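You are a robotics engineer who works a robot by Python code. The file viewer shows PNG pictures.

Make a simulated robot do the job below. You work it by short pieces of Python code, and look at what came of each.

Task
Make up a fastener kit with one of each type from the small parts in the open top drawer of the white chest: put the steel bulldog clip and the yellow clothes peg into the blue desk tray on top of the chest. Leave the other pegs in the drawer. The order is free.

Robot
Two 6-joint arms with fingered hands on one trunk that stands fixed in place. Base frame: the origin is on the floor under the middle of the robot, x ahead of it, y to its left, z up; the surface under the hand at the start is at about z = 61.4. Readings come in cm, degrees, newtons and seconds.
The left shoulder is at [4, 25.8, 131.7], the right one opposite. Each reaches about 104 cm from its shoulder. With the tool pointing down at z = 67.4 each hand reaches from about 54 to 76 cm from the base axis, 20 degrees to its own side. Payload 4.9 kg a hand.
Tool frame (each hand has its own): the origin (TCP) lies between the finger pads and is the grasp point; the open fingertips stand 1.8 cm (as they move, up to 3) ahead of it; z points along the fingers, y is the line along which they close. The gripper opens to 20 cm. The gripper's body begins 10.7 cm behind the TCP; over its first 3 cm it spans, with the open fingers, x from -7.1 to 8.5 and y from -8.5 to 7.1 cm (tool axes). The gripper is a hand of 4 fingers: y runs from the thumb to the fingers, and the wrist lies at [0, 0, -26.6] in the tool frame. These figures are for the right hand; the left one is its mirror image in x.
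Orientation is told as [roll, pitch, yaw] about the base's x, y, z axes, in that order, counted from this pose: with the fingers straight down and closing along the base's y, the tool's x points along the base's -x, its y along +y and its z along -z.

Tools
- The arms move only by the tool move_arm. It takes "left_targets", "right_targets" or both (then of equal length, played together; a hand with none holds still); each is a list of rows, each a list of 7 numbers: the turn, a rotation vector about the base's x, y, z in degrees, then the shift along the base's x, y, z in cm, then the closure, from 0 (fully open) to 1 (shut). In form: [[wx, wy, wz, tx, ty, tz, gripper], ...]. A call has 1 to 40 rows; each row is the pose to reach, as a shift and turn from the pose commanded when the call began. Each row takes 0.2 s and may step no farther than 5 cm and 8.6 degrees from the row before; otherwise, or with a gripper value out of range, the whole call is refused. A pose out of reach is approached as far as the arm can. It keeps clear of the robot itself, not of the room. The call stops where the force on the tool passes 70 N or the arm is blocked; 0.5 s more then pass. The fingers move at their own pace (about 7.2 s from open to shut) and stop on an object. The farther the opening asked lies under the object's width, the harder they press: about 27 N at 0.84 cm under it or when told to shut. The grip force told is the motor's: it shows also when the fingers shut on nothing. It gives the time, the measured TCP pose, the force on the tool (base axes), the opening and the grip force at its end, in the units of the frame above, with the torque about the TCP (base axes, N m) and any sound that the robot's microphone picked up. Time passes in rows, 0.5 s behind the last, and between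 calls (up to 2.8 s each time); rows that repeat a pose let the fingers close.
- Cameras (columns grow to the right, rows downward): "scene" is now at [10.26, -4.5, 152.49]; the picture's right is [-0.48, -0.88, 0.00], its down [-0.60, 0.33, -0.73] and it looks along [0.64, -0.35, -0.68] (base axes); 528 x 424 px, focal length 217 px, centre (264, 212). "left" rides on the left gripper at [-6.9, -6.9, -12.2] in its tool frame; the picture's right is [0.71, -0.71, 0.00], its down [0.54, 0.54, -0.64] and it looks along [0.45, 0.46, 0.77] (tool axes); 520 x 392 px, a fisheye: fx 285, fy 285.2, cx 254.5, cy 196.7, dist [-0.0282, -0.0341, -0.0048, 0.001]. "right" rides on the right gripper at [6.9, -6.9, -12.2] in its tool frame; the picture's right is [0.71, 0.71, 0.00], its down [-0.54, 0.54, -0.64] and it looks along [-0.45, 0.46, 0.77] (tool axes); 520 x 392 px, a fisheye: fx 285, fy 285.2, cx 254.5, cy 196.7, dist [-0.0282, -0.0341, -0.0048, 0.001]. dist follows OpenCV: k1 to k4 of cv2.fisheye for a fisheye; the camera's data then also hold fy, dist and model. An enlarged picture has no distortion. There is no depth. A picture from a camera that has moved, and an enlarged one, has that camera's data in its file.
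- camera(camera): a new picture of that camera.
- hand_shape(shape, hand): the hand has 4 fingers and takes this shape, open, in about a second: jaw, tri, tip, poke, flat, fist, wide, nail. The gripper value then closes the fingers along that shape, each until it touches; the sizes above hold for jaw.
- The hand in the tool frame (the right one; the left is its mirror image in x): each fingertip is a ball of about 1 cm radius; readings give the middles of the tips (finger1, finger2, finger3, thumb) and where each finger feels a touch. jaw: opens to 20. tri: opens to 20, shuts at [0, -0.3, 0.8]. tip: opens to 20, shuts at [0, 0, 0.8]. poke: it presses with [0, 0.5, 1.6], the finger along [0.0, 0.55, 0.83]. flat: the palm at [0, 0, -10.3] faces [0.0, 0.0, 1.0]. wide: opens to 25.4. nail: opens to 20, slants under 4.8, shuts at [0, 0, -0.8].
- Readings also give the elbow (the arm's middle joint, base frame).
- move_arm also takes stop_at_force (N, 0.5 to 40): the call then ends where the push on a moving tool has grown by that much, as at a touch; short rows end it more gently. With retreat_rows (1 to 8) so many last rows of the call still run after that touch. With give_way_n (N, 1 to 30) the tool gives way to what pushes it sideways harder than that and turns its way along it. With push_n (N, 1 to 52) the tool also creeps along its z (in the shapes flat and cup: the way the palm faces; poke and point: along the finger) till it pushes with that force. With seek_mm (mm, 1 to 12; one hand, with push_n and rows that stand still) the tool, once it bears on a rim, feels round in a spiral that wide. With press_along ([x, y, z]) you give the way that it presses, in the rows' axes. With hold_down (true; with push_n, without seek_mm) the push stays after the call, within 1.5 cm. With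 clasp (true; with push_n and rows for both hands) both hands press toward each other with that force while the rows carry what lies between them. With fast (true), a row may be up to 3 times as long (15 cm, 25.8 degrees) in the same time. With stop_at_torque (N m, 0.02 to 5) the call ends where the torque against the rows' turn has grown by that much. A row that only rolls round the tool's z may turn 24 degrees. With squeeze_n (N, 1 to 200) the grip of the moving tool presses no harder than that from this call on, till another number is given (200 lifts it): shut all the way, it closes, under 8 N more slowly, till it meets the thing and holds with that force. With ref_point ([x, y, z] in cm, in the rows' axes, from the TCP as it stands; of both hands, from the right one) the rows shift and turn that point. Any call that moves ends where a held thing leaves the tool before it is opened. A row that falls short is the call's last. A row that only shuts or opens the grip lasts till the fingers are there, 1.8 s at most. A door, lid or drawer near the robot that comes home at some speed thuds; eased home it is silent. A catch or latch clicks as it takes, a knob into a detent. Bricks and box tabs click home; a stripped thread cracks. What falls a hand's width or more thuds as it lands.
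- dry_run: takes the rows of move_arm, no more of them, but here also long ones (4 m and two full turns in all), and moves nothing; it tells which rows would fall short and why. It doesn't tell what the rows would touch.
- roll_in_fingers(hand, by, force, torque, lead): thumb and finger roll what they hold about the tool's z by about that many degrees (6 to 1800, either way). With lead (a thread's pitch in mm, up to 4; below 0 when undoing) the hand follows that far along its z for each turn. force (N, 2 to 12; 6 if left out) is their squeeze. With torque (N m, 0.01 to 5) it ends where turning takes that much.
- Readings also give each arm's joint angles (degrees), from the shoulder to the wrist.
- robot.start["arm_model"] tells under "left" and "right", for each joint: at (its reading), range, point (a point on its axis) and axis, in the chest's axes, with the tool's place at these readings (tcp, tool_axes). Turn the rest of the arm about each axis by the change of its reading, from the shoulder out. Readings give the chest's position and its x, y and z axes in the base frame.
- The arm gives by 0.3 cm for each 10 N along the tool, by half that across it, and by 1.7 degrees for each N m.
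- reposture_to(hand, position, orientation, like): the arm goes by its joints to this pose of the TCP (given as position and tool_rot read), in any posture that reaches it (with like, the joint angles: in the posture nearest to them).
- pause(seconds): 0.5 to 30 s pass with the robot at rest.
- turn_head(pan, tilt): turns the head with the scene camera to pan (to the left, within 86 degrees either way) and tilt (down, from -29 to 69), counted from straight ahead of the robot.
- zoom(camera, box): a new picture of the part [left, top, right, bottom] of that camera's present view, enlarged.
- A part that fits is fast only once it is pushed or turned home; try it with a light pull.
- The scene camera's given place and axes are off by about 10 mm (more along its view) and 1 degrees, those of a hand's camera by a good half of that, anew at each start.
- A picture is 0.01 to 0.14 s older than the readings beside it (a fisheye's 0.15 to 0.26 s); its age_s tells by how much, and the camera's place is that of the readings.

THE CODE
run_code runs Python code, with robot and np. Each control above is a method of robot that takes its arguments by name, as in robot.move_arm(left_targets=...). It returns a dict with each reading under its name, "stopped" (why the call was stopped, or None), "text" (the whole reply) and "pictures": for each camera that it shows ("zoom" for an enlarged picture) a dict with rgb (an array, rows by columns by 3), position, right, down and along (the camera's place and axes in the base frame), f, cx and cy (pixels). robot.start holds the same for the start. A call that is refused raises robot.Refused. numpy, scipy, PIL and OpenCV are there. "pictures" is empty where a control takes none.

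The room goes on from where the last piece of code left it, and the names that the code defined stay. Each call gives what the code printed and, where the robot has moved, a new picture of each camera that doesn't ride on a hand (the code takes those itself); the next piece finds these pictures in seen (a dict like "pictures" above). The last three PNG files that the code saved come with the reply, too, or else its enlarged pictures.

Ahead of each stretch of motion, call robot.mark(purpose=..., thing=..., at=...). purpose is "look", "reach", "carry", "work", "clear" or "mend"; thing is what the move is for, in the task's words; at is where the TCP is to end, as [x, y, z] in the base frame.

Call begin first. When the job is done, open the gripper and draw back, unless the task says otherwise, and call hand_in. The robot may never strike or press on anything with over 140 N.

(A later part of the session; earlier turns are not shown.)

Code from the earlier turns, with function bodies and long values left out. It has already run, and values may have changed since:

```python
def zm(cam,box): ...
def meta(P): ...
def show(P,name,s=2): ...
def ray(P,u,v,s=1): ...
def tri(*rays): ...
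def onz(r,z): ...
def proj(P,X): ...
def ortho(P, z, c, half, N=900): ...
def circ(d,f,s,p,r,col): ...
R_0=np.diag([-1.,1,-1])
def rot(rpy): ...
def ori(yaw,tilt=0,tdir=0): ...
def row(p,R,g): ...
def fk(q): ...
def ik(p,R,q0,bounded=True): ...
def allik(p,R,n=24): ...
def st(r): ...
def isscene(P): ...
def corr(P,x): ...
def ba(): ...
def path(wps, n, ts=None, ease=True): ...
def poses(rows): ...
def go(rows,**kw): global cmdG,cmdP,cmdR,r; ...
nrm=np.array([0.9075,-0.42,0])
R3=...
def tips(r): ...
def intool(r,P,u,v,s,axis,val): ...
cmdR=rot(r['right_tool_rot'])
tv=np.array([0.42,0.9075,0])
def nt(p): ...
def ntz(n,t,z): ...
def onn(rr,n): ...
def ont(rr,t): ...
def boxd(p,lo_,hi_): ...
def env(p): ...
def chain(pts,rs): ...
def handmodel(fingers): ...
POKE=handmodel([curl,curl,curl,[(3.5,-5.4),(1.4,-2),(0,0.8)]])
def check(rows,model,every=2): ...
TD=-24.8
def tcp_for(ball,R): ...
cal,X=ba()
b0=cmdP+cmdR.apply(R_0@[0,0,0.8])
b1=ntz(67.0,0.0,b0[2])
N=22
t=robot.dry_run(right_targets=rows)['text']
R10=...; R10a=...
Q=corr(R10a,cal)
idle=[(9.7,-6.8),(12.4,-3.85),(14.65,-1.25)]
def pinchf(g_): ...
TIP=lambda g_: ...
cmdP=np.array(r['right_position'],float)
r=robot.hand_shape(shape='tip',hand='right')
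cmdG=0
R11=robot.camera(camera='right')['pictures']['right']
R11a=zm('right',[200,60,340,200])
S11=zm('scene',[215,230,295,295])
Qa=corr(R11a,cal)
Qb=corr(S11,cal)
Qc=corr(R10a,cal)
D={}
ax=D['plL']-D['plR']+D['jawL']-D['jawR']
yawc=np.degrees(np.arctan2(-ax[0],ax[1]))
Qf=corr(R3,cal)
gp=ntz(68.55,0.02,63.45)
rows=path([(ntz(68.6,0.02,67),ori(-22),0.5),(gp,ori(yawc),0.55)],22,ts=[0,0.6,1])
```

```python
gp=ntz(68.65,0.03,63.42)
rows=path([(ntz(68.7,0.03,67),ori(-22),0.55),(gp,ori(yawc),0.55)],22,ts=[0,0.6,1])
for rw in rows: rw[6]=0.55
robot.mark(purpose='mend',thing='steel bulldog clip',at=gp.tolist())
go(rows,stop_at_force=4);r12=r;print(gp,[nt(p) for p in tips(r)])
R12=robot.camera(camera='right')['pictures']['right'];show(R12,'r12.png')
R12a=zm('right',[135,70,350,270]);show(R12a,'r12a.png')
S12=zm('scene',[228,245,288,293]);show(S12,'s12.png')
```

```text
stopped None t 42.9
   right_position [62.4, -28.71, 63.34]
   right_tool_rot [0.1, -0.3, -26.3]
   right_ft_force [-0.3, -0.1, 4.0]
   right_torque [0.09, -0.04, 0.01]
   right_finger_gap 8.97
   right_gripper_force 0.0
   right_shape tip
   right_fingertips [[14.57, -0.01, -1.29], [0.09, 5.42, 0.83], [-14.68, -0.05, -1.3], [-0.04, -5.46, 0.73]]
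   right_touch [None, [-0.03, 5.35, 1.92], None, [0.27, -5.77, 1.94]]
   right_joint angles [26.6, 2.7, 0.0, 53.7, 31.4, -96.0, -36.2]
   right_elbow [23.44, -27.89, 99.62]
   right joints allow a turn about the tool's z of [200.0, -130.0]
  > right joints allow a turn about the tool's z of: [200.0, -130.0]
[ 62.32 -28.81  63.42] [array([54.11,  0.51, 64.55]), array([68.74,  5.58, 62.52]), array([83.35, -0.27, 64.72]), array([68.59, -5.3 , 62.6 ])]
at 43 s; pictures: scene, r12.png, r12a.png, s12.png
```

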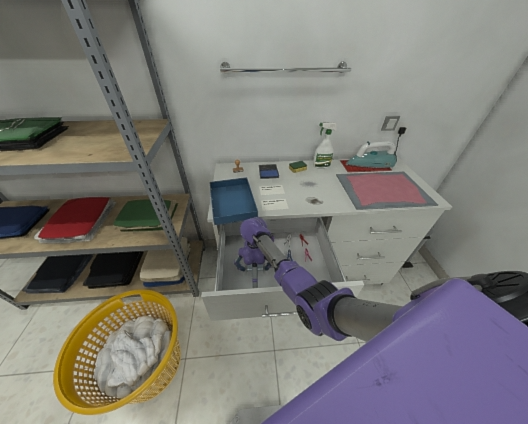

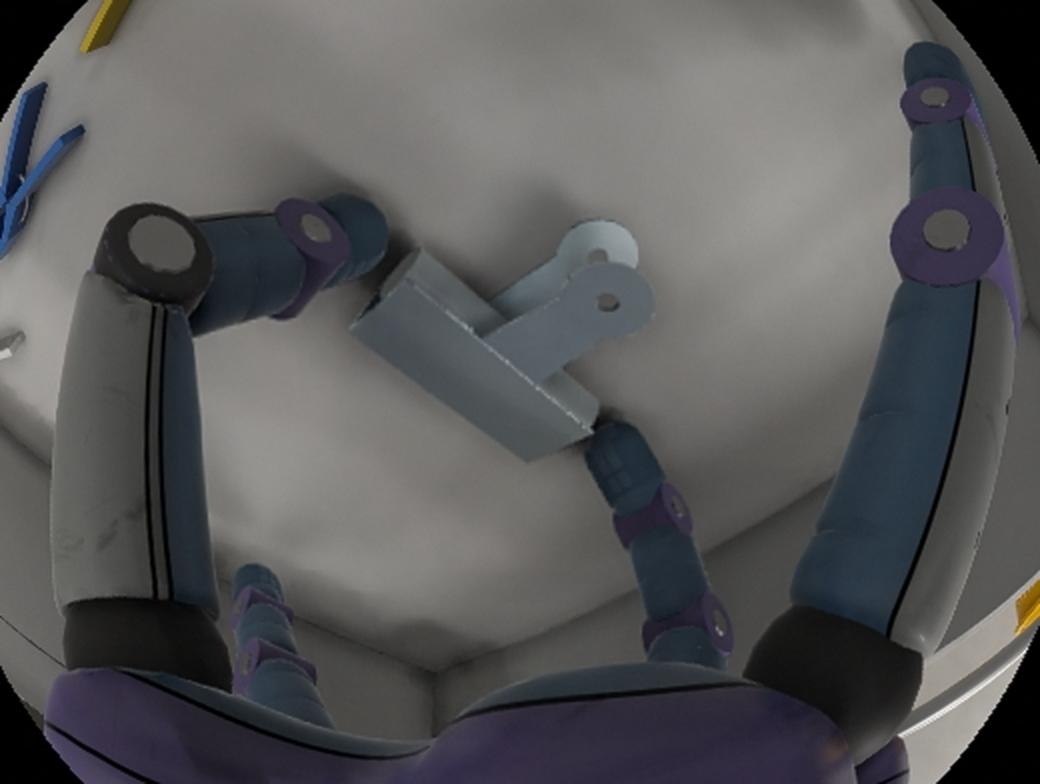

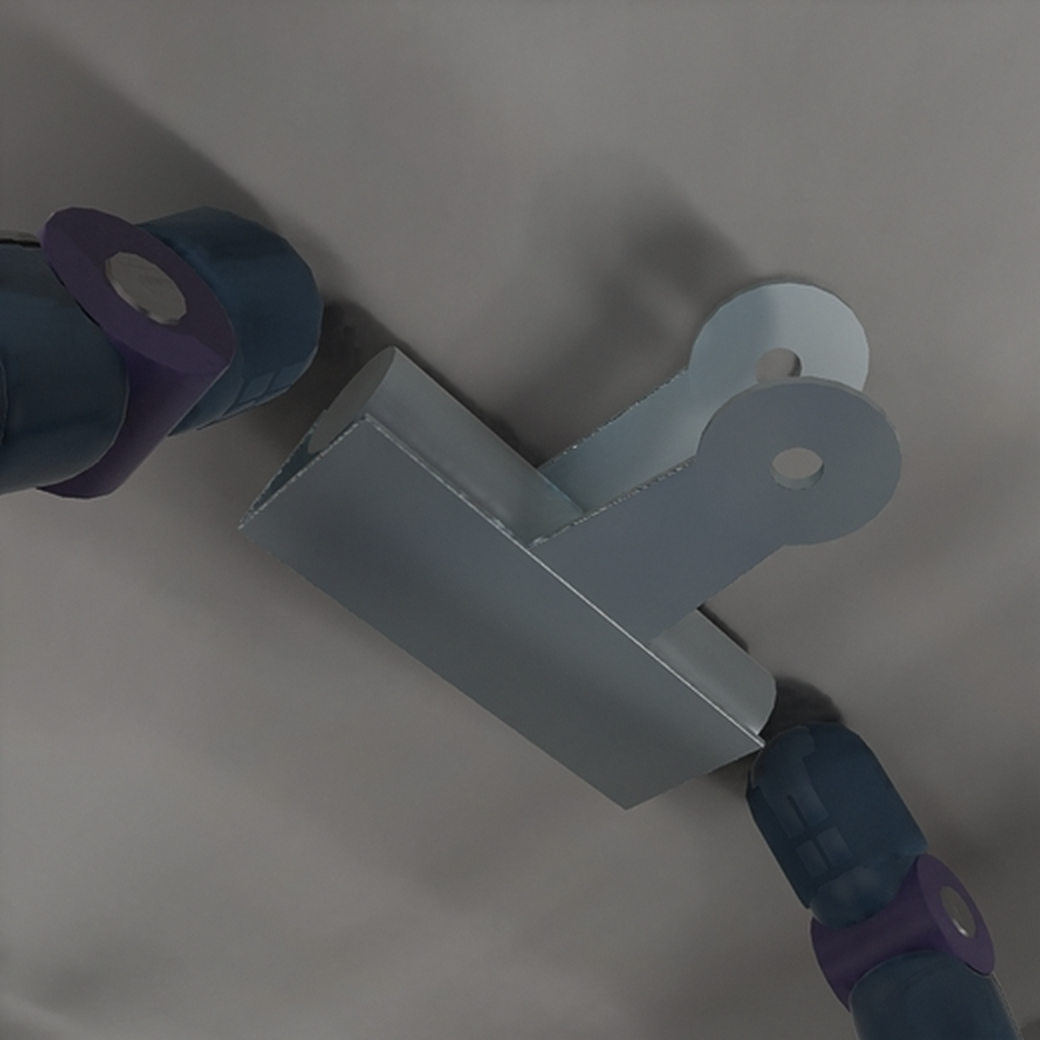

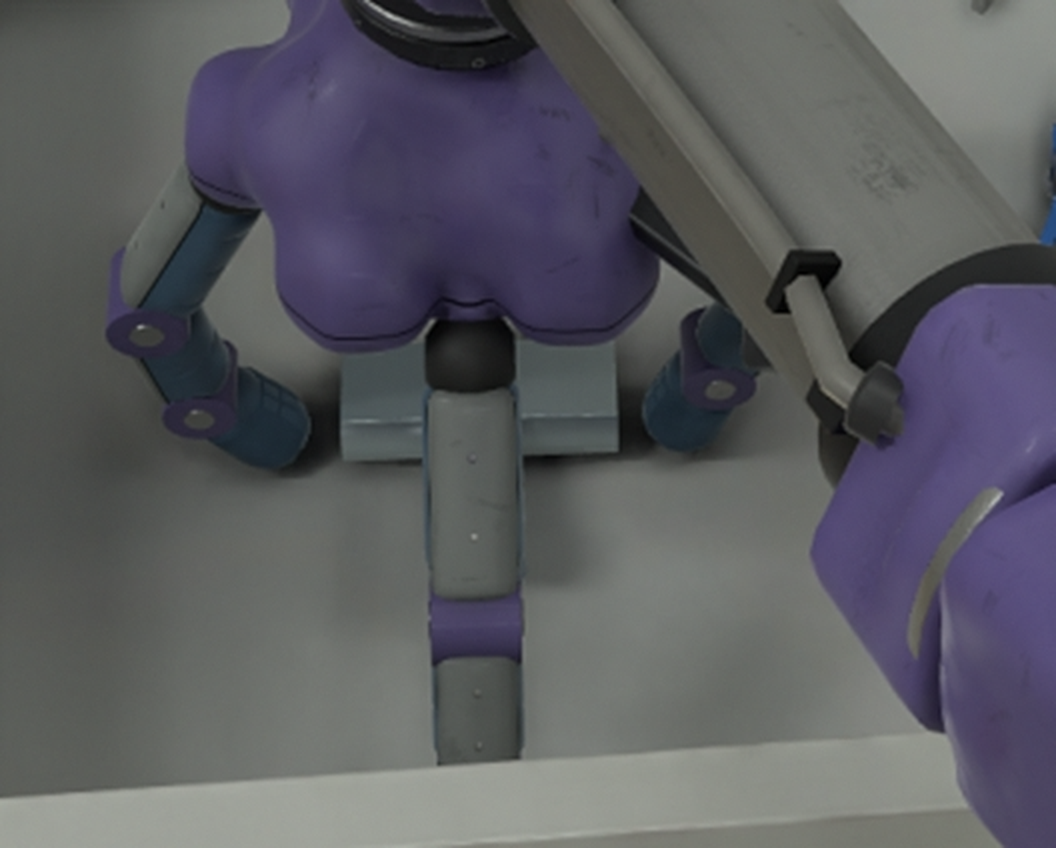

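```python
go([[0,0,0,0,0,0.13,0.68]]*8,squeeze_n=6)
R13a=zm('right',[135,70,350,270]);show(R13a,'r13a.png')
S13=zm('scene',[228,245,288,293]);show(S13,'s13.png')
```

```text
stopped None t 44.8
   right_position [62.38, -28.73, 63.33]
   right_tool_rot [-0.2, -0.2, -26.4]
   right_ft_force [0.5, 0.0, 0.6]
   right_mean force [-0.11, 0.01, 0.27]
   right_torque [0.04, 0.01, 0.0]
   right_finger_gap 7.29
   right_gripper_force 6.1
   right_shape tip
   right_fingertips [[11.66, -0.04, 0.62], [-0.01, 4.48, 0.8], [-11.53, 0.02, 0.62], [0.0, -4.4, 0.66]]
   right_touch [None, [0.0, 3.69, 0.8], None, [-0.03, -3.59, 0.87]]
   right_joint angles [26.7, 2.6, 0.0, 53.6, 31.2, -96.1, -36.0]
   right_elbow [23.61, -27.22, 99.77]
   right joints allow a turn about the tool's z of [200.0, -130.0]
  > right joints allow a turn about the tool's z of: [200.0, -130.0]
at 45 s; pictures: scene, r13a.png, s13.png
```

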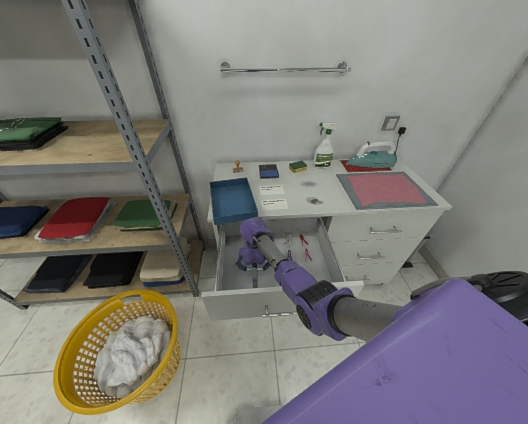

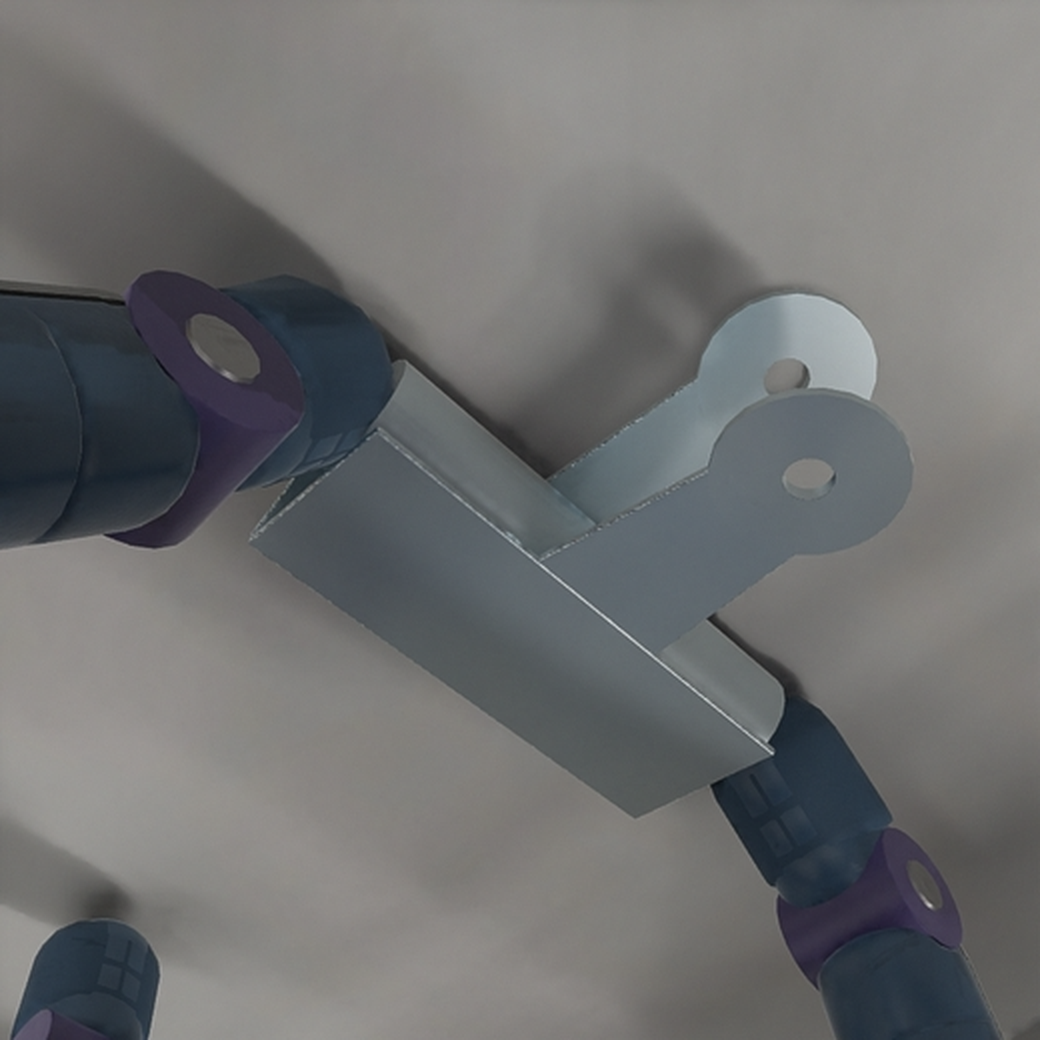

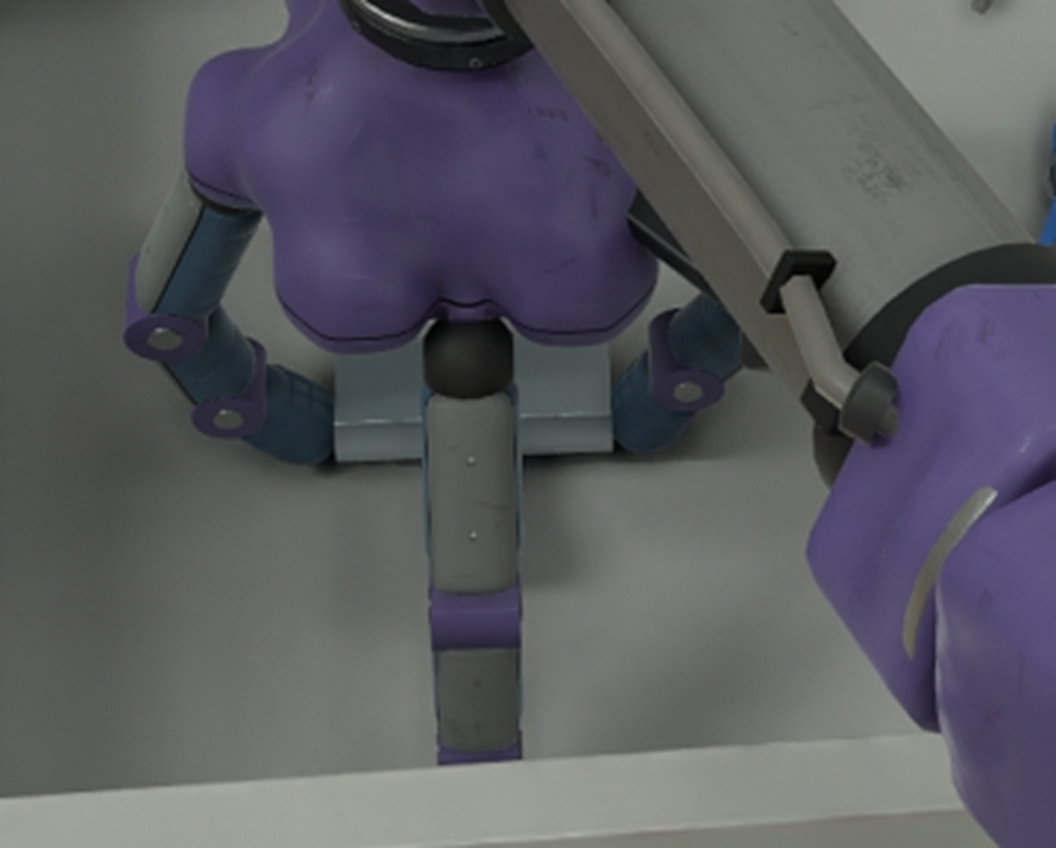

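```python
r=robot.pause(seconds=0.7);st(r)
R14=robot.camera(camera='right')['pictures']['right'];show(R14,'r14.png')
```

```text
stopped None t 45.5
   right_position [62.39, -28.72, 63.33]
   right_tool_rot [-0.2, -0.2, -26.4]
   right_ft_force [-0.2, -0.5, 0.0]
   right_mean force [-0.03, 0.0, 0.11]
   right_torque [0.01, 0.06, 0.02]
   right_finger_gap 7.23
   right_gripper_force 6.5
   right_shape tip
   right_fingertips [[11.55, 0.03, 0.58], [-0.02, 4.44, 0.73], [-11.55, 0.04, 0.68], [0.0, -4.37, 0.83]]
   right_touch [None, [-0.02, 3.81, 0.75], None, [0.07, -3.62, 0.78]]
   right_joint angles [26.7, 2.6, 0.0, 53.6, 31.2, -96.1, -36.0]
   right_elbow [23.61, -27.22, 99.77]
at 46 s; pictures: scene, r14.png
```

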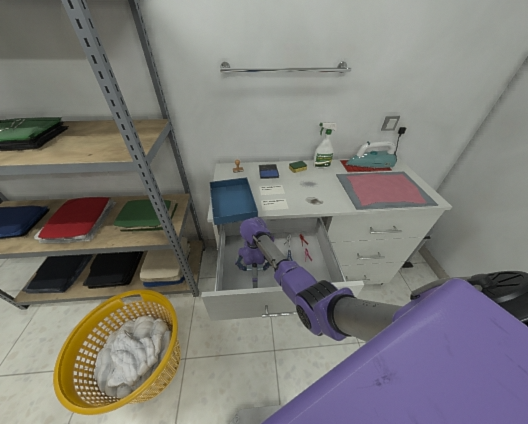

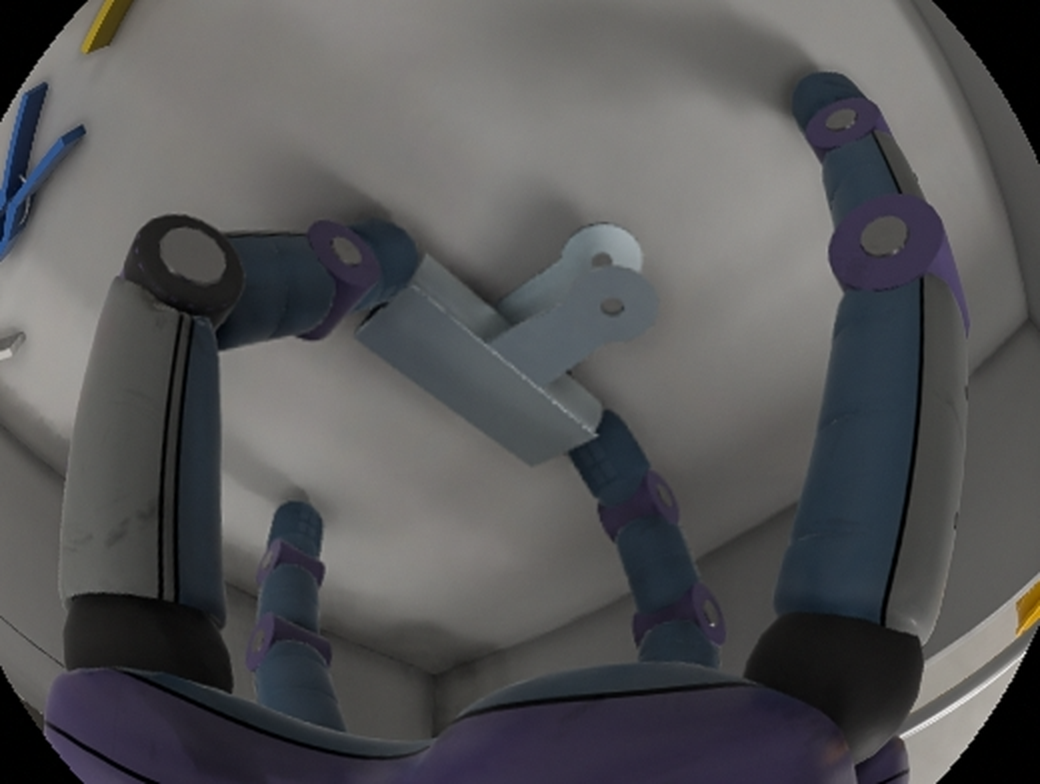

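```python
F=(X['tray FR top']+X['tray FL top'])/2
w=X['tray FL top']-X['tray FR top']+X['tray BL top']-X['tray BR top'];w[2]=0;w/=np.linalg.norm(w);u=np.array([w[1],-w[0],0]);print(F,u)
pc=F+7*u+1.0*w;pc[2]=84.6
robot.mark(purpose='carry',thing='steel bulldog clip',at=pc.tolist())
rows=path([(cmdP+[0,0,5]-0.3*nrm,cmdR,cmdG)],8)
go(rows);r15=r
R15a=zm('right',[135,70,350,270]);show(R15a,'r15a.png')
S15=zm('scene',[228,240,288,288]);show(S15,'s15.png')
```

```text
[ 76.8  -27.11  86.4 ] [ 0.97 -0.25  0.  ]
stopped None t 47.4
   right_position [62.12, -28.64, 68.35]
   right_tool_rot [-0.2, -0.3, -26.4]
   right_ft_force [-0.4, -0.3, 0.6]
   right_torque [0.02, -0.03, 0.02]
   right_finger_gap 7.23
   right_gripper_force 6.3
   right_shape tip
   right_fingertips [[11.55, 0.03, 0.58], [-0.08, 4.5, 0.84], [-11.55, 0.04, 0.68], [0.0, -4.37, 0.83]]
   right_touch [None, [0.07, 3.76, 0.79], None, [0.04, -3.59, 0.81]]
   right_joint angles [24.2, 2.7, 0.0, 64.6, 36.6, -107.7, -30.4]
   right_elbow [22.15, -27.66, 99.03]
   right joints allow a turn about the tool's z of [200.0, -140.0]
  > right joints allow a turn about the tool's z of: [200.0, -140.0]
at 47 s; pictures: scene, r15a.png, s15.png
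```

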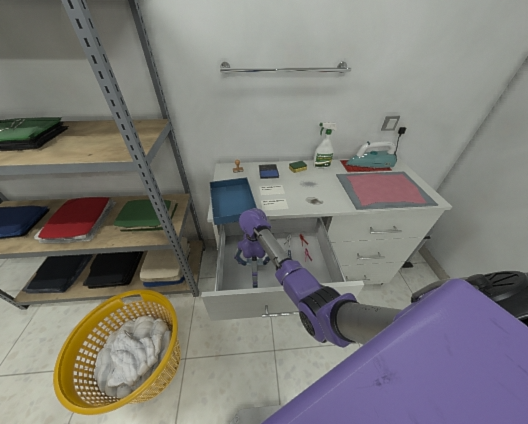

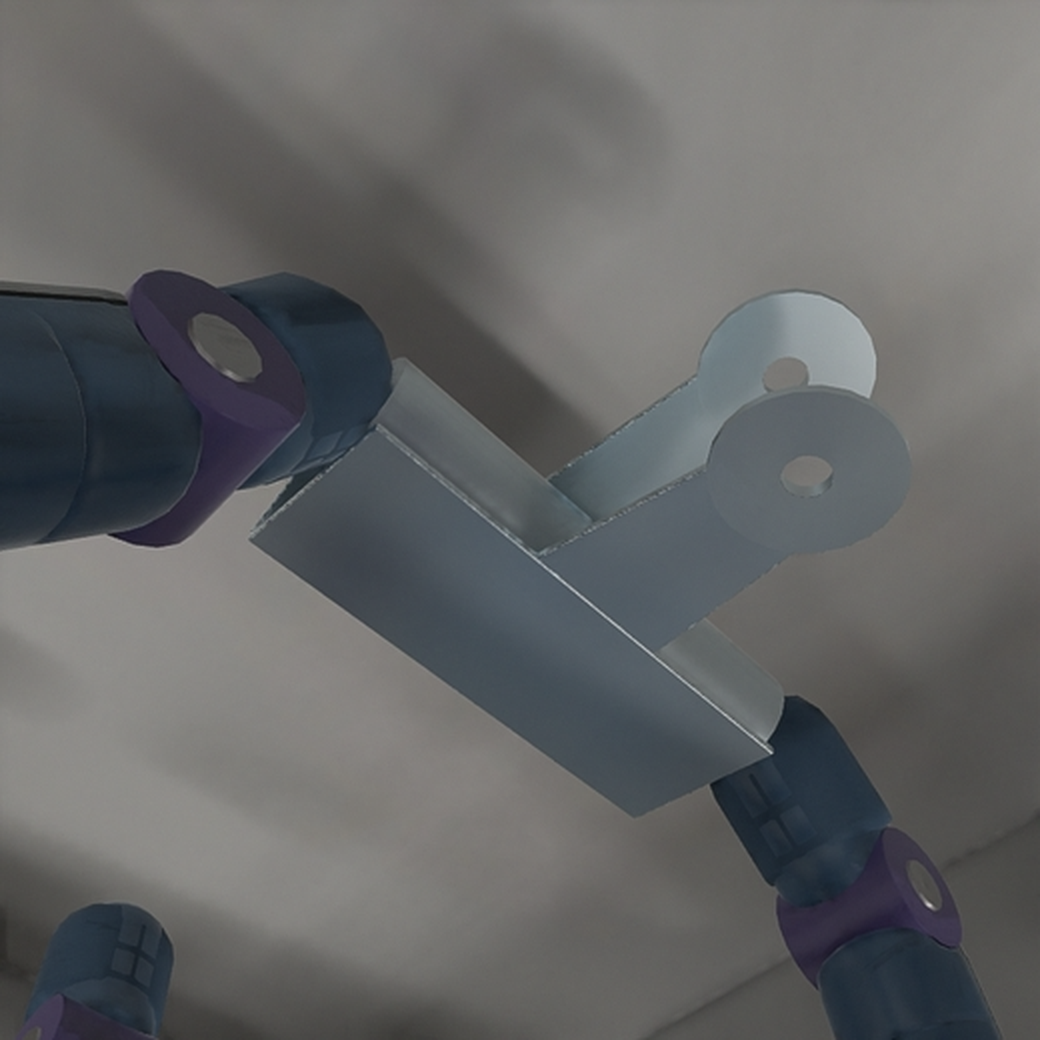

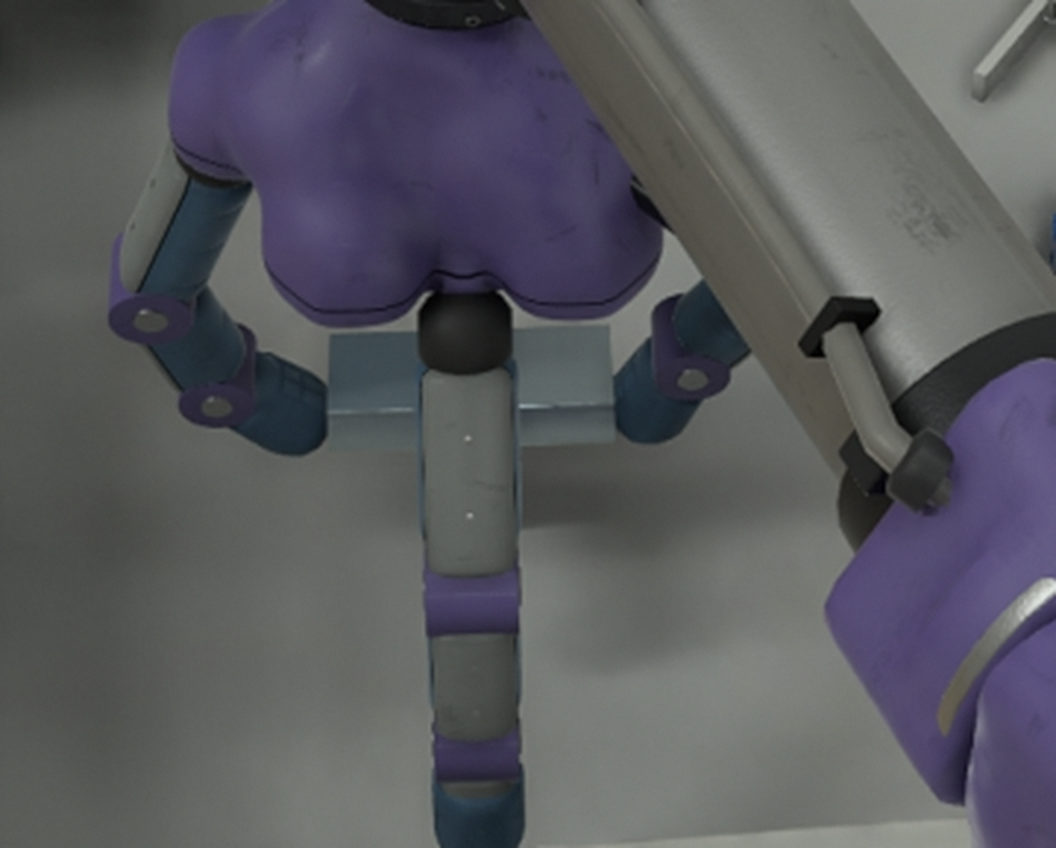

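```python
idleH=[(8.5,-5.8),(10.3,-2.3),(11.55,0.62)]
TIPH=handmodel([idleH,pinchf(0.65),idleH,pinchf(0.65)])+[(np.array([3.7,0,1.0]),1.3),(np.array([3.7,0,-0.5]),1.2),(np.array([-1.3,3,0.8]),1.2),(np.array([-1.3,-3,0.8]),1.2)]
Rc=ori(-30,16,-30);g=cmdG
bc=F+6.8*u+1.0*w;bc[2]=83.25;pc=bc-Rc.apply(R_0@[0,0,0.85]);print(pc)
wps=[(ntz(67.2,-0.3,76),ori(-27,3,-28),g),(ntz(67,-0.3,85),ori(-27,11,-28),g),(ntz(72,2.5,91.5),ori(-28,16,-29),g),(ntz(82,7.5,92.2),Rc,g),((pc[0],pc[1],90.2),Rc,g)]
rows=path(wps,30)
check(rows+[row(pc+[0,0,3],Rc,g),row(pc,Rc,g)],TIPH,2)
check([row(pc,Rc,0.57)],TIP)
t=robot.dry_run(right_targets=rows+[row(pc-[0,0,.5],Rc,g)])['text'];print(t)
```

```text
[ 83.43 -27.75  84.07]
0 [68.25  0.   69.02] low 66.7 {'inner': 3.7} j [  66. -109.  -30.] 0.0
2 [67.94 -0.09 70.55] low 68.2 {'inner': 3.4} j [  70. -112.  -28.] 0.0
4 [67.55 -0.21 72.74] low 70.4 {'inner': 3.0} j [  75. -117.  -25.] 0.0
6 [67.23 -0.3  75.42] low 72.9 {'front': 3.9, 'inner': 3.1} j [  80. -121.  -22.] 0.0
8 [67.12 -0.31 78.45] low 75.7 {'top': 3.9, 'front': 3.8, 'trayF': 3.7} j [  86. -126.  -19.] 0.0
10 [67.04 -0.32 81.72] low 78.4 {'top': 4.0, 'front': 3.9, 'trayF': 2.8, 'trayR': 3.2} j [  92. -130.  -17.] 0.0
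12 [67.   -0.3  84.94] low 81.0 {'trayF': 2.9, 'trayR': 3.4} j [  97. -133.  -16.] 0.0
14 [68.27  0.46 88.41] low 83.9 {'trayF': 3.9} j [  98. -135.  -15.] 0.0
16 [71.05  2.   91.14] low 86.2 {} j [  95. -135.  -15.] 0.0
18 [73.98  3.53 91.78] low 86.8 {} j [  88. -132.  -16.] 0.0
20 [77.42  5.28 92.06] low 87.1 {} j [  79. -126.  -18.] 0.0
22 [80.7   6.89 92.19] low 87.3 {} j [  69. -120.  -20.] 0.0
24 [83.37  8.13 92.01] low 87.1 {'trayF': 2.5} j [  59. -114.  -23.] 0.0
26 [85.47  9.05 91.18] low 86.3 {'trayF': 1.8} j [  50. -107.  -25.] 0.0
28 [86.92  9.67 90.43] low 85.5 {'trayF': 2.1} j [  42. -102.  -28.] 0.0
30 [87.37  9.86 87.07] low 82.1 {'top': 2.0, 'rail': 4.0, 'trayF': 1.5, 'trayL': 2.7} j [ 35. -94. -30.] 0.0
31 [87.37  9.86 84.07] low 79.1 {'top': -1.0, 'rail': 1.2, 'trayF': 1.5, 'trayL': 1.2, 'trayR': 3.7} j [ 28. -87. -32.] 0.0
0 [87.37  9.86 84.07] low 80.1 {'top': 0.3, 'rail': 2.1, 'trayF': 2.3, 'trayL': 0.7, 'trayR': 3.2} j [ 28. -87. -32.] 0.0
every row is in reach
right fingertips at the last pose, as now bent (base frame): [[73.9, -22.3, 79.6], [85.8, -24.0, 82.6], [93.1, -33.4, 86.0], [81.4, -31.7, 82.6]]
at 47 s; pictures: scene
```

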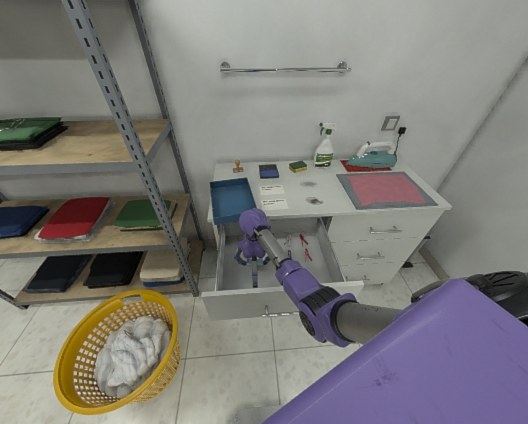

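```python
bc=F+6.8*u+0.7*w;bc[2]=83.25;pc=bc-Rc.apply(R_0@[0,0,0.85]);print(pc)
wps=[(ntz(67.2,-0.3,76),ori(-27,3,-28),g),(ntz(67,-0.3,85),ori(-27,11,-28),g),(ntz(72,2.5,91.8),ori(-28,16,-29),g),(ntz(82.5,7.5,92.9),Rc,g),((pc[0],pc[1],90.2),Rc,g)]
rows=path(wps,30)
robot.mark(purpose='carry',thing='steel bulldog clip',at=pc.tolist())
go(rows);r16=r
R16=robot.camera(camera='right')['pictures']['right'];show(R16,'r16.png')
R16a=zm('right',[135,70,350,270]);show(R16a,'r16a.png')
S16=zm('scene',[190,160,280,235]);show(S16,'s16.png')
```

```text
[ 83.35 -28.04  84.07]
stopped None t 53.9
   right_position [83.2, -28.1, 89.99]
   right_tool_rot [-0.1, -15.9, -30.2]
   right_ft_force [-0.2, -0.1, 0.1]
   right_torque [-0.03, 0.01, 0.02]
   right_finger_gap 7.22
   right_gripper_force 6.4
   right_shape tip
   right_fingertips [[11.55, 0.03, 0.58], [-0.08, 4.5, 0.84], [-11.55, 0.04, 0.68], [0.0, -4.37, 0.83]]
   right_touch [None, [-0.04, 3.75, 0.83], None, [0.04, -3.64, 0.78]]
   right_joint angles [57.2, -1.2, 0.0, 39.4, 21.8, -99.9, -28.1]
   right_elbow [37.09, -24.99, 113.94]
   right joints allow a turn about the tool's z of [200.0, -140.0]
  > right joints allow a turn about the tool's z of: [200.0, -140.0]
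at 54 s; pictures: scene, r16.png, r16a.png, s16.png
```

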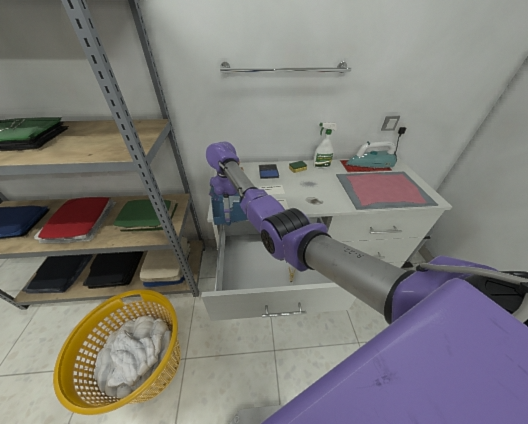

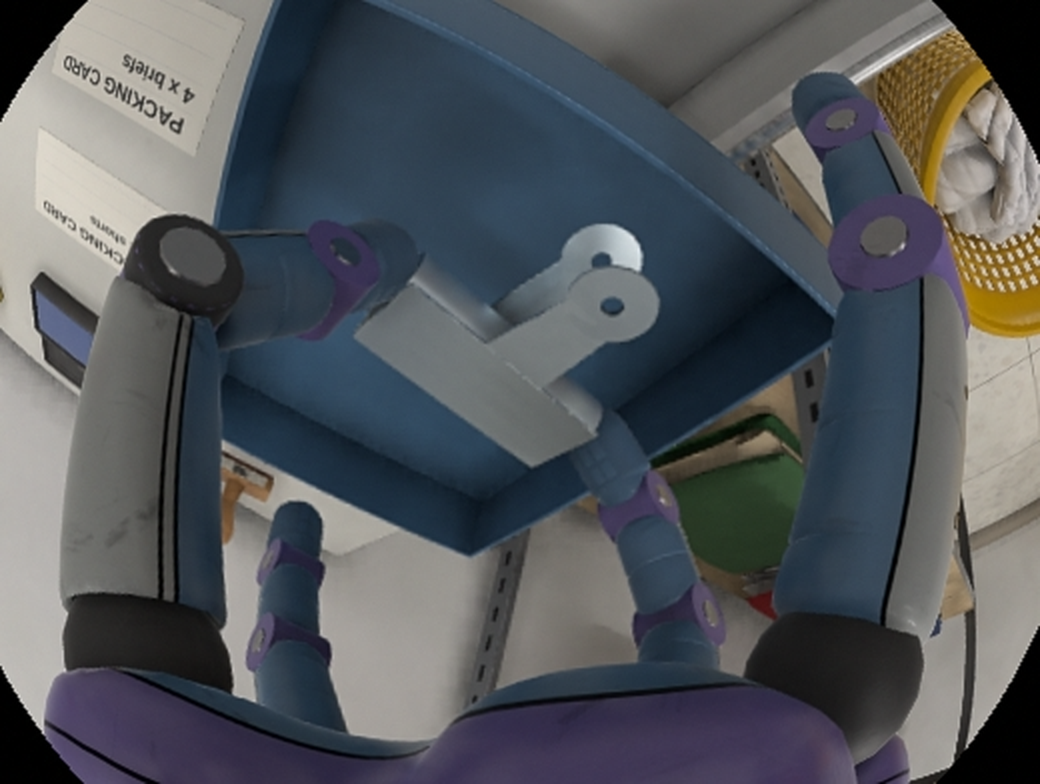

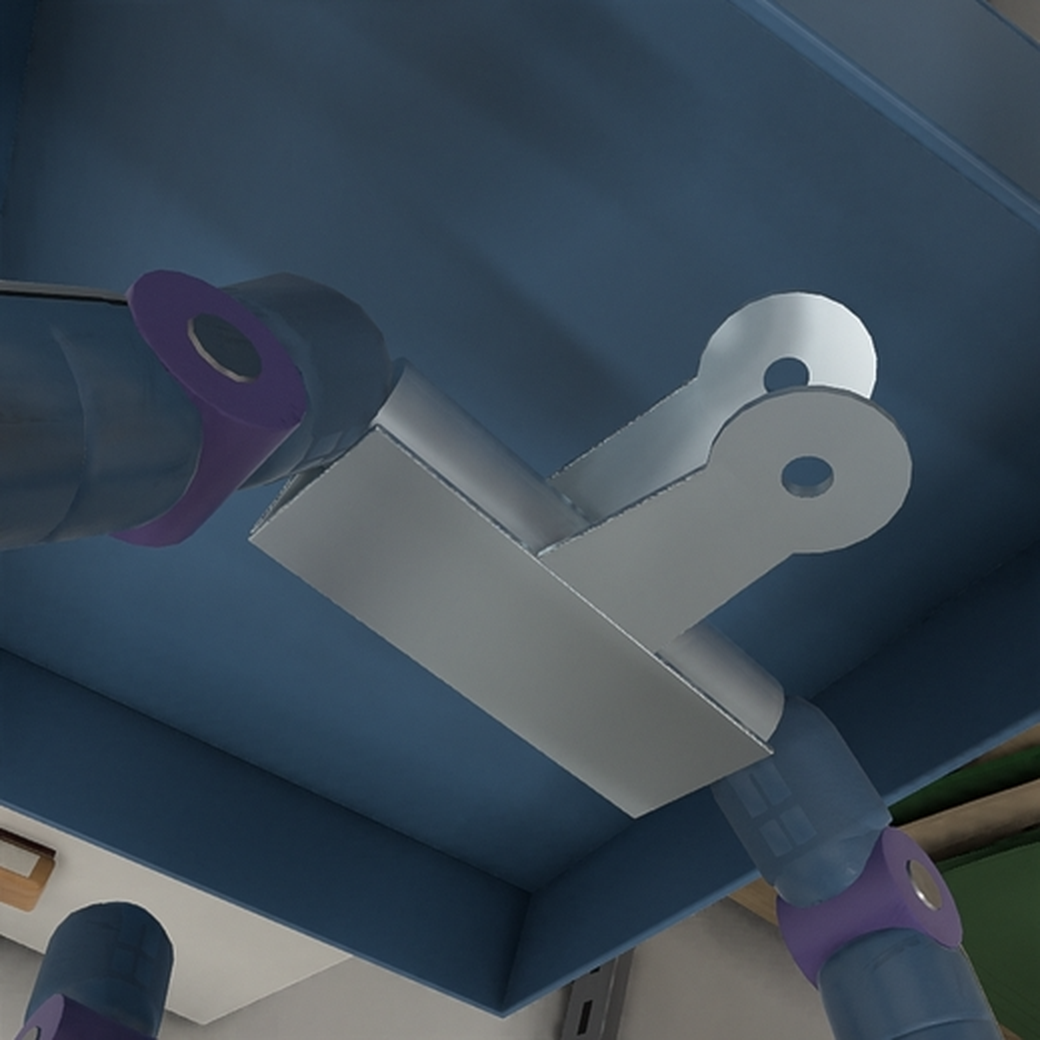

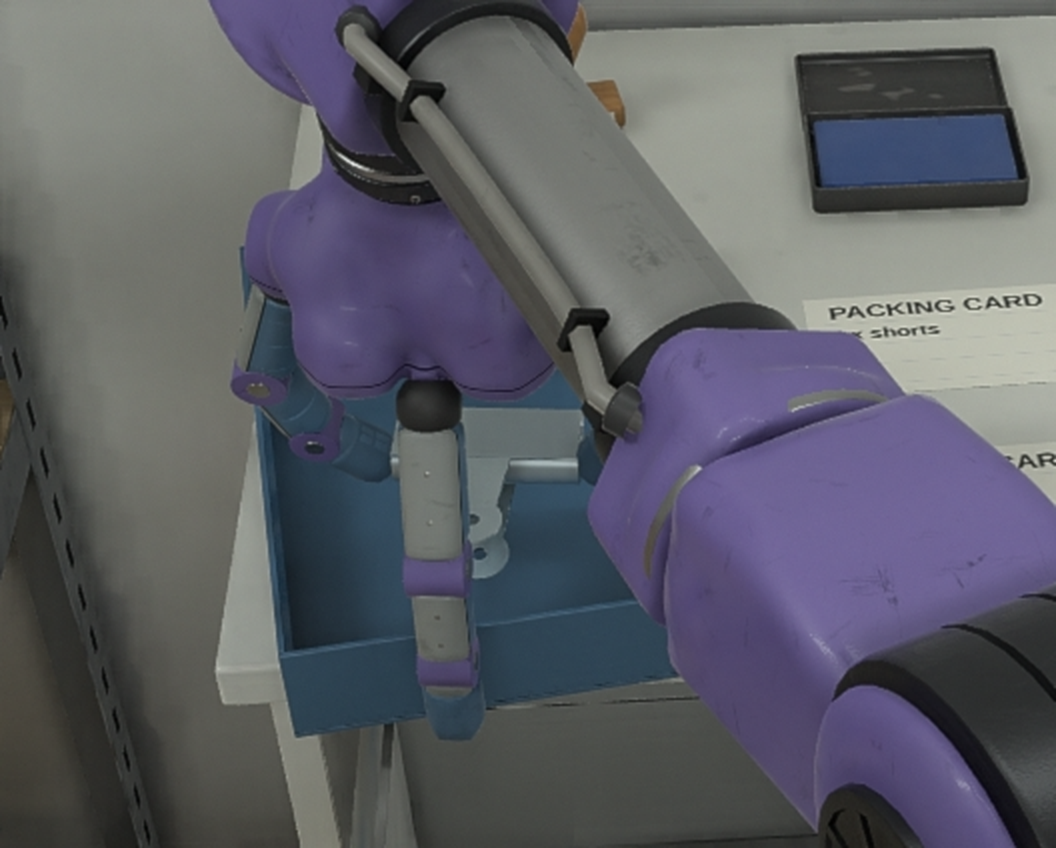

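```python
def tr(p): return np.array([(p-F)@u,(p-F)@w,p[2]])
Q=corr(R16,cal)
rim=[tr(onz(ray(Q,*p,2),86.4)) for p in ((700,197),(500,57),(760,387),(470,554),(240,140))];print(rim)
ring=tr(pc+Rc.apply(R_0@[4.9,0,1.7]));print(ring)
if abs(rim[0][0])<0.8 and rim[2][1]>9.3:
    rows=path([(pc-[0,0,0.1],Rc,cmdG)],14)
    go(rows,stop_at_force=3);r17=r
    R17=robot.camera(camera='right')['pictures']['right'];show(R17,'r17.png')
    R17a=zm('right',[135,70,350,270]);show(R17a,'r17a.png')
    S17=zm('scene',[190,160,280,235]);show(S17,'s17.png')
```

```text
[array([ 0.4 ,  2.66, 86.4 ]), array([ 0.15, -3.76, 86.4 ]), array([ 4.62,  9.52, 86.4 ]), array([27.73,  8.9 , 86.4 ]), array([  6.47, -10.02,  86.4 ])]
[ 2.48  1.88 81.08]
stopped stopped in row 14 (right hand): the force on the tool changed by as much as was asked; the commanded pose now lies on the row's line, as far along as the tool got t 57.3
   right_position [83.41, -28.02, 84.23]
   right_tool_rot [0.0, -15.9, -30.2]
   right_ft_force [0.5, 0.1, 1.7]
   right_torque [-0.05, 0.0, -0.01]
   right_finger_gap 7.18
   right_gripper_force 6.6
   right_shape tip
   right_fingertips [[11.55, 0.03, 0.58], [-0.03, 4.44, 0.7], [-11.55, 0.04, 0.68], [0.0, -4.37, 0.83]]
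   right_touch [None, [-0.04, 3.84, 0.95], None, [0.11, -3.89, 0.82]]
   right_joint angles [58.3, -1.2, 0.0, 29.1, 16.5, -88.0, -31.6]
   right_elbow [37.23, -25.36, 114.8]
   right joints allow a turn about the tool's z of [200.0, -140.0]
  > right joints allow a turn about the tool's z of: [200.0, -140.0]
  > stopped in row 14 (right hand): the force on the tool changed by as much as was asked; the commanded pose now lies on the row's line, as far along as the tool got
at 57 s; pictures: scene, r17.png, r17a.png, s17.png
```

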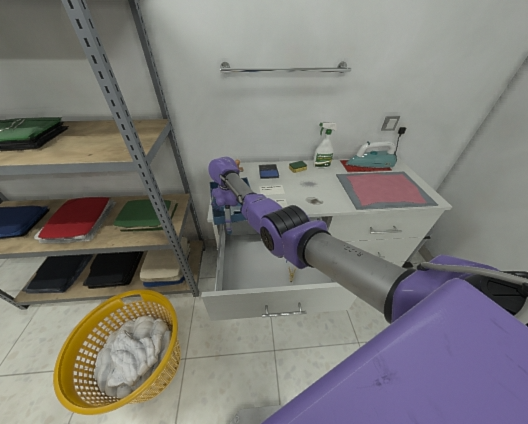

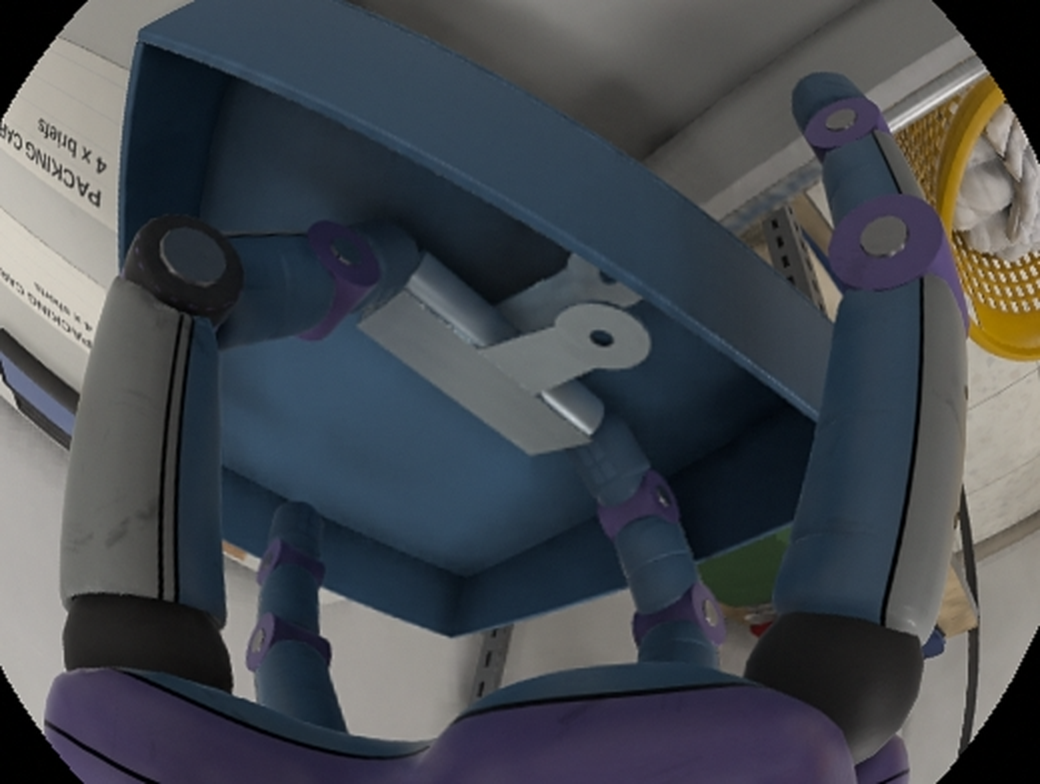

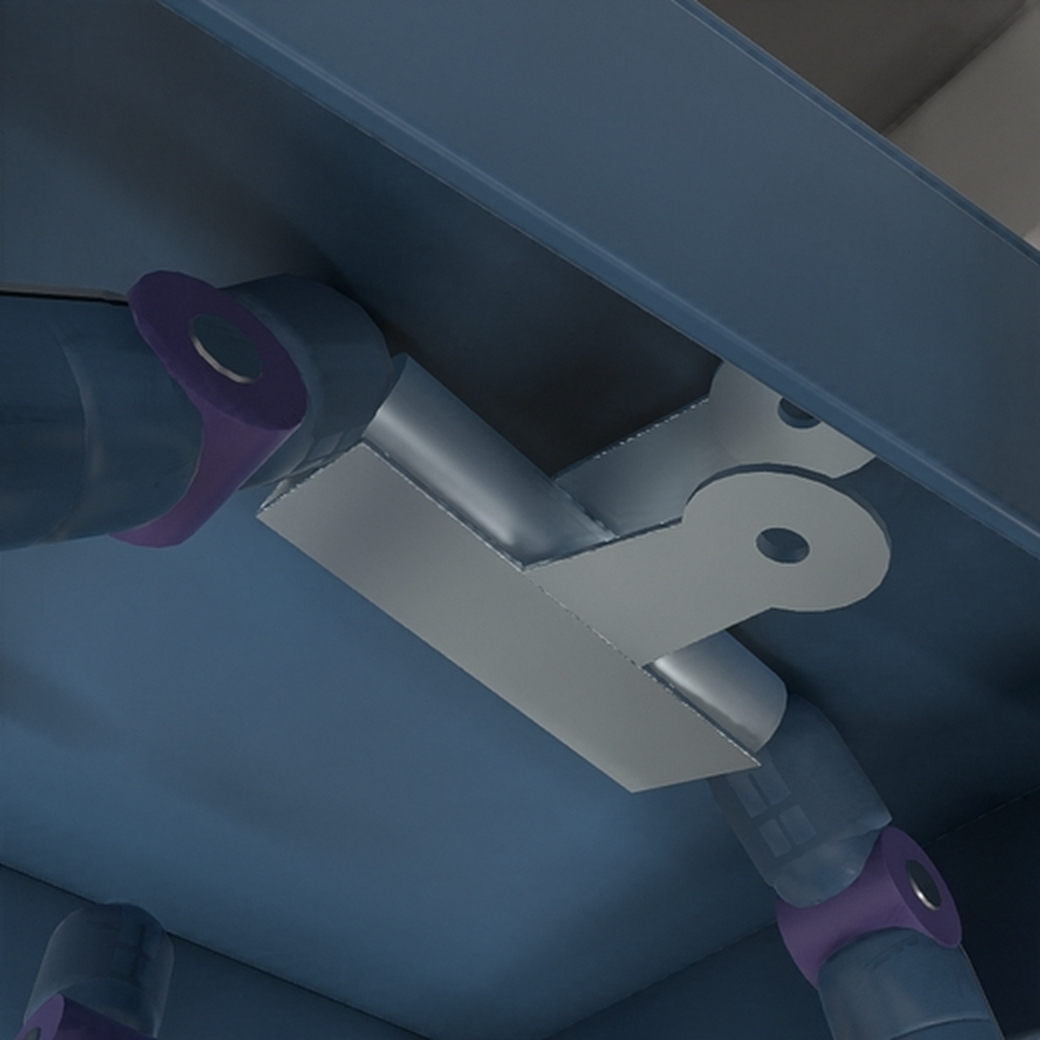

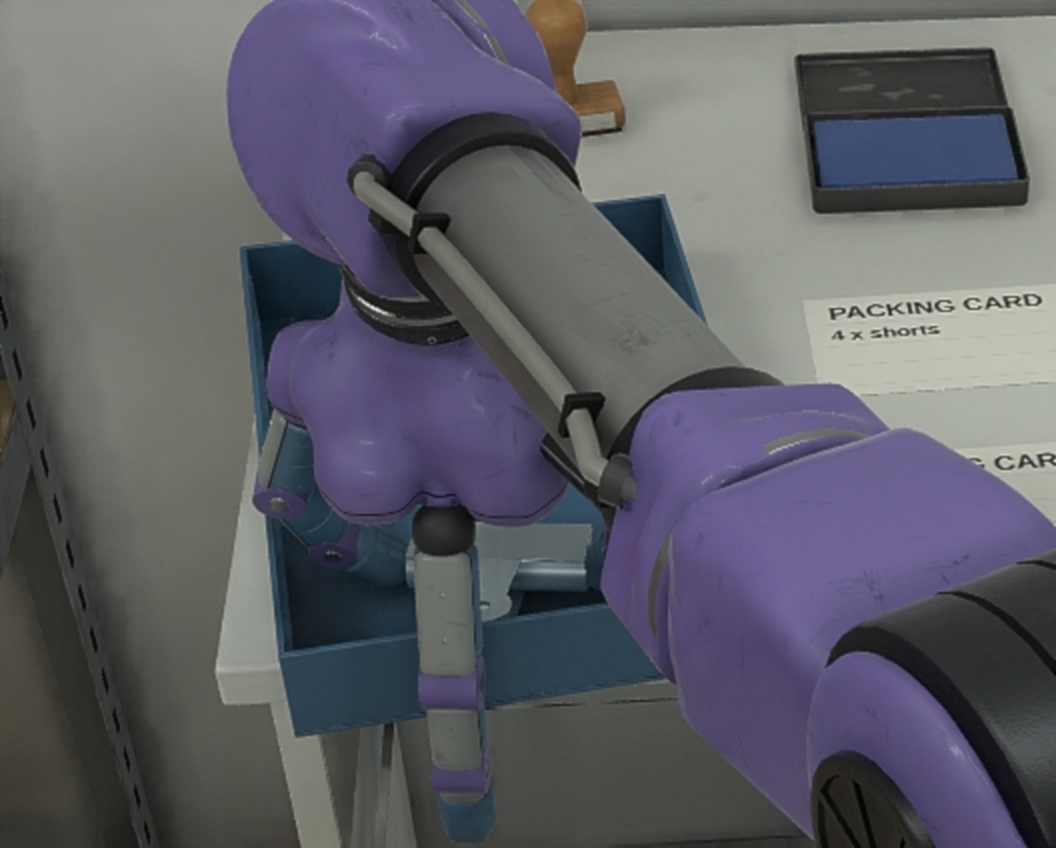

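```python
robot.mark(purpose='clear',thing='steel bulldog clip',at=[pc[0],pc[1],90.0])
go([[0,0,0,0,0,0.1,0.57]]*3)
if r['right_finger_gap']>8.2 and r['right_gripper_force']<1:
    pB=np.array([55.5,-39,91.0]);RBo=ori(6.9,15,-15)
    wps=[(cmdP+[0,0,3.5],Rc,0.57),(cmdP+[-2.5,-0.8,7.2],ori(-27,16,-29),0.57),((69,-33.5,92),ori(-11,16,-22),0.57),(pB,RBo,0.57)]
    rows=path(wps,18)
    check(rows,TIP,3)
    t=robot.dry_run(right_targets=rows)['text'];print(t)
    if 'fall short' not in t:
        robot.mark(purpose='reach',thing='yellow clothes peg',at=[51.5,-42.4,63.4])
        go(rows)
        S18=zm('scene',[195,160,285,235]);show(S18,'s18.png')
        S18b=zm('scene',[210,205,350,300]);show(S18b,'s18b.png')
```

```text
stopped None t 58.4
   right_position [83.33, -28.04, 84.36]
   right_tool_rot [0.0, -16.0, -30.2]
   right_ft_force [0.1, -0.1, -0.8]
   right_mean force [-0.37, 0.21, 0.26]
   right_torque [-0.01, -0.01, 0.02]
   right_finger_gap 8.71
   right_gripper_force 0.1
   right_shape tip
   right_fingertips [[13.84, 0.05, -0.72], [0.09, 5.25, 0.76], [-13.98, 0.03, -0.81], [-0.06, -5.28, 0.83]]
   right_joint angles [58.2, -1.2, 0.0, 29.5, 16.6, -88.3, -31.5]
   right_elbow [37.49, -24.91, 114.75]
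   right joints allow a turn about the tool's z of [200.0, -140.0]
  > right joints allow a turn about the tool's z of: [200.0, -140.0]
0 [87.46  9.6  85.35] low 81.4 {'top': 1.6, 'rail': 3.4, 'trayF': 2.8, 'trayL': 1.5, 'trayR': 3.3} j [ 31. -90. -31.] 0.0
3 [86.49  8.72 90.66] low 86.7 {} j [  46. -104.  -29.] 0.0
6 [82.18  4.42 91.85] low 87.9 {'trayF': 3.6, 'trayR': 3.9} j [  69. -119.  -31.] 0.0
9 [76.6  -1.52 92.  ] low 88.1 {} j [  88. -130.  -34.] 0.0
12 [71.63 -6.81 91.72] low 88.0 {} j [ 101. -136.  -36.] 0.0
15 [ 67.98 -10.74  91.22] low 87.7 {} j [ 109. -136.  -38.] 0.0
17 [ 66.75 -12.08  91.  ] low 87.5 {} j [ 112. -134.  -39.] 0.0
every row is in reach
right fingertips at the last pose, as now bent (base frame): [[41.8, -40.7, 88.4], [55.0, -33.8, 89.7], [68.7, -37.2, 95.2], [56.2, -44.3, 90.8]]
stopped None t 62.5
   right_position [55.4, -39.14, 91.01]
   right_tool_rot [-5.6, -14.0, 7.7]
   right_ft_force [0.1, 0.4, -0.4]
   right_torque [0.01, -0.03, -0.03]
   right_finger_gap 8.72
   right_gripper_force 0.1
   right_shape tip
   right_fingertips [[14.59, -0.02, -1.29], [0.09, 5.25, 0.76], [-14.57, -0.01, -1.25], [-0.06, -5.28, 0.83]]
   right_joint angles [10.2, 26.9, 0.0, 112.0, 74.0, -134.4, -38.4]
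   right_elbow [13.11, -42.67, 99.44]
   right joints allow a turn about the tool's z of [210.0, -130.0]
  > right joints allow a turn about the tool's z of: [210.0, -130.0]
at 63 s; pictures: scene, s18.png, s18b.png
```

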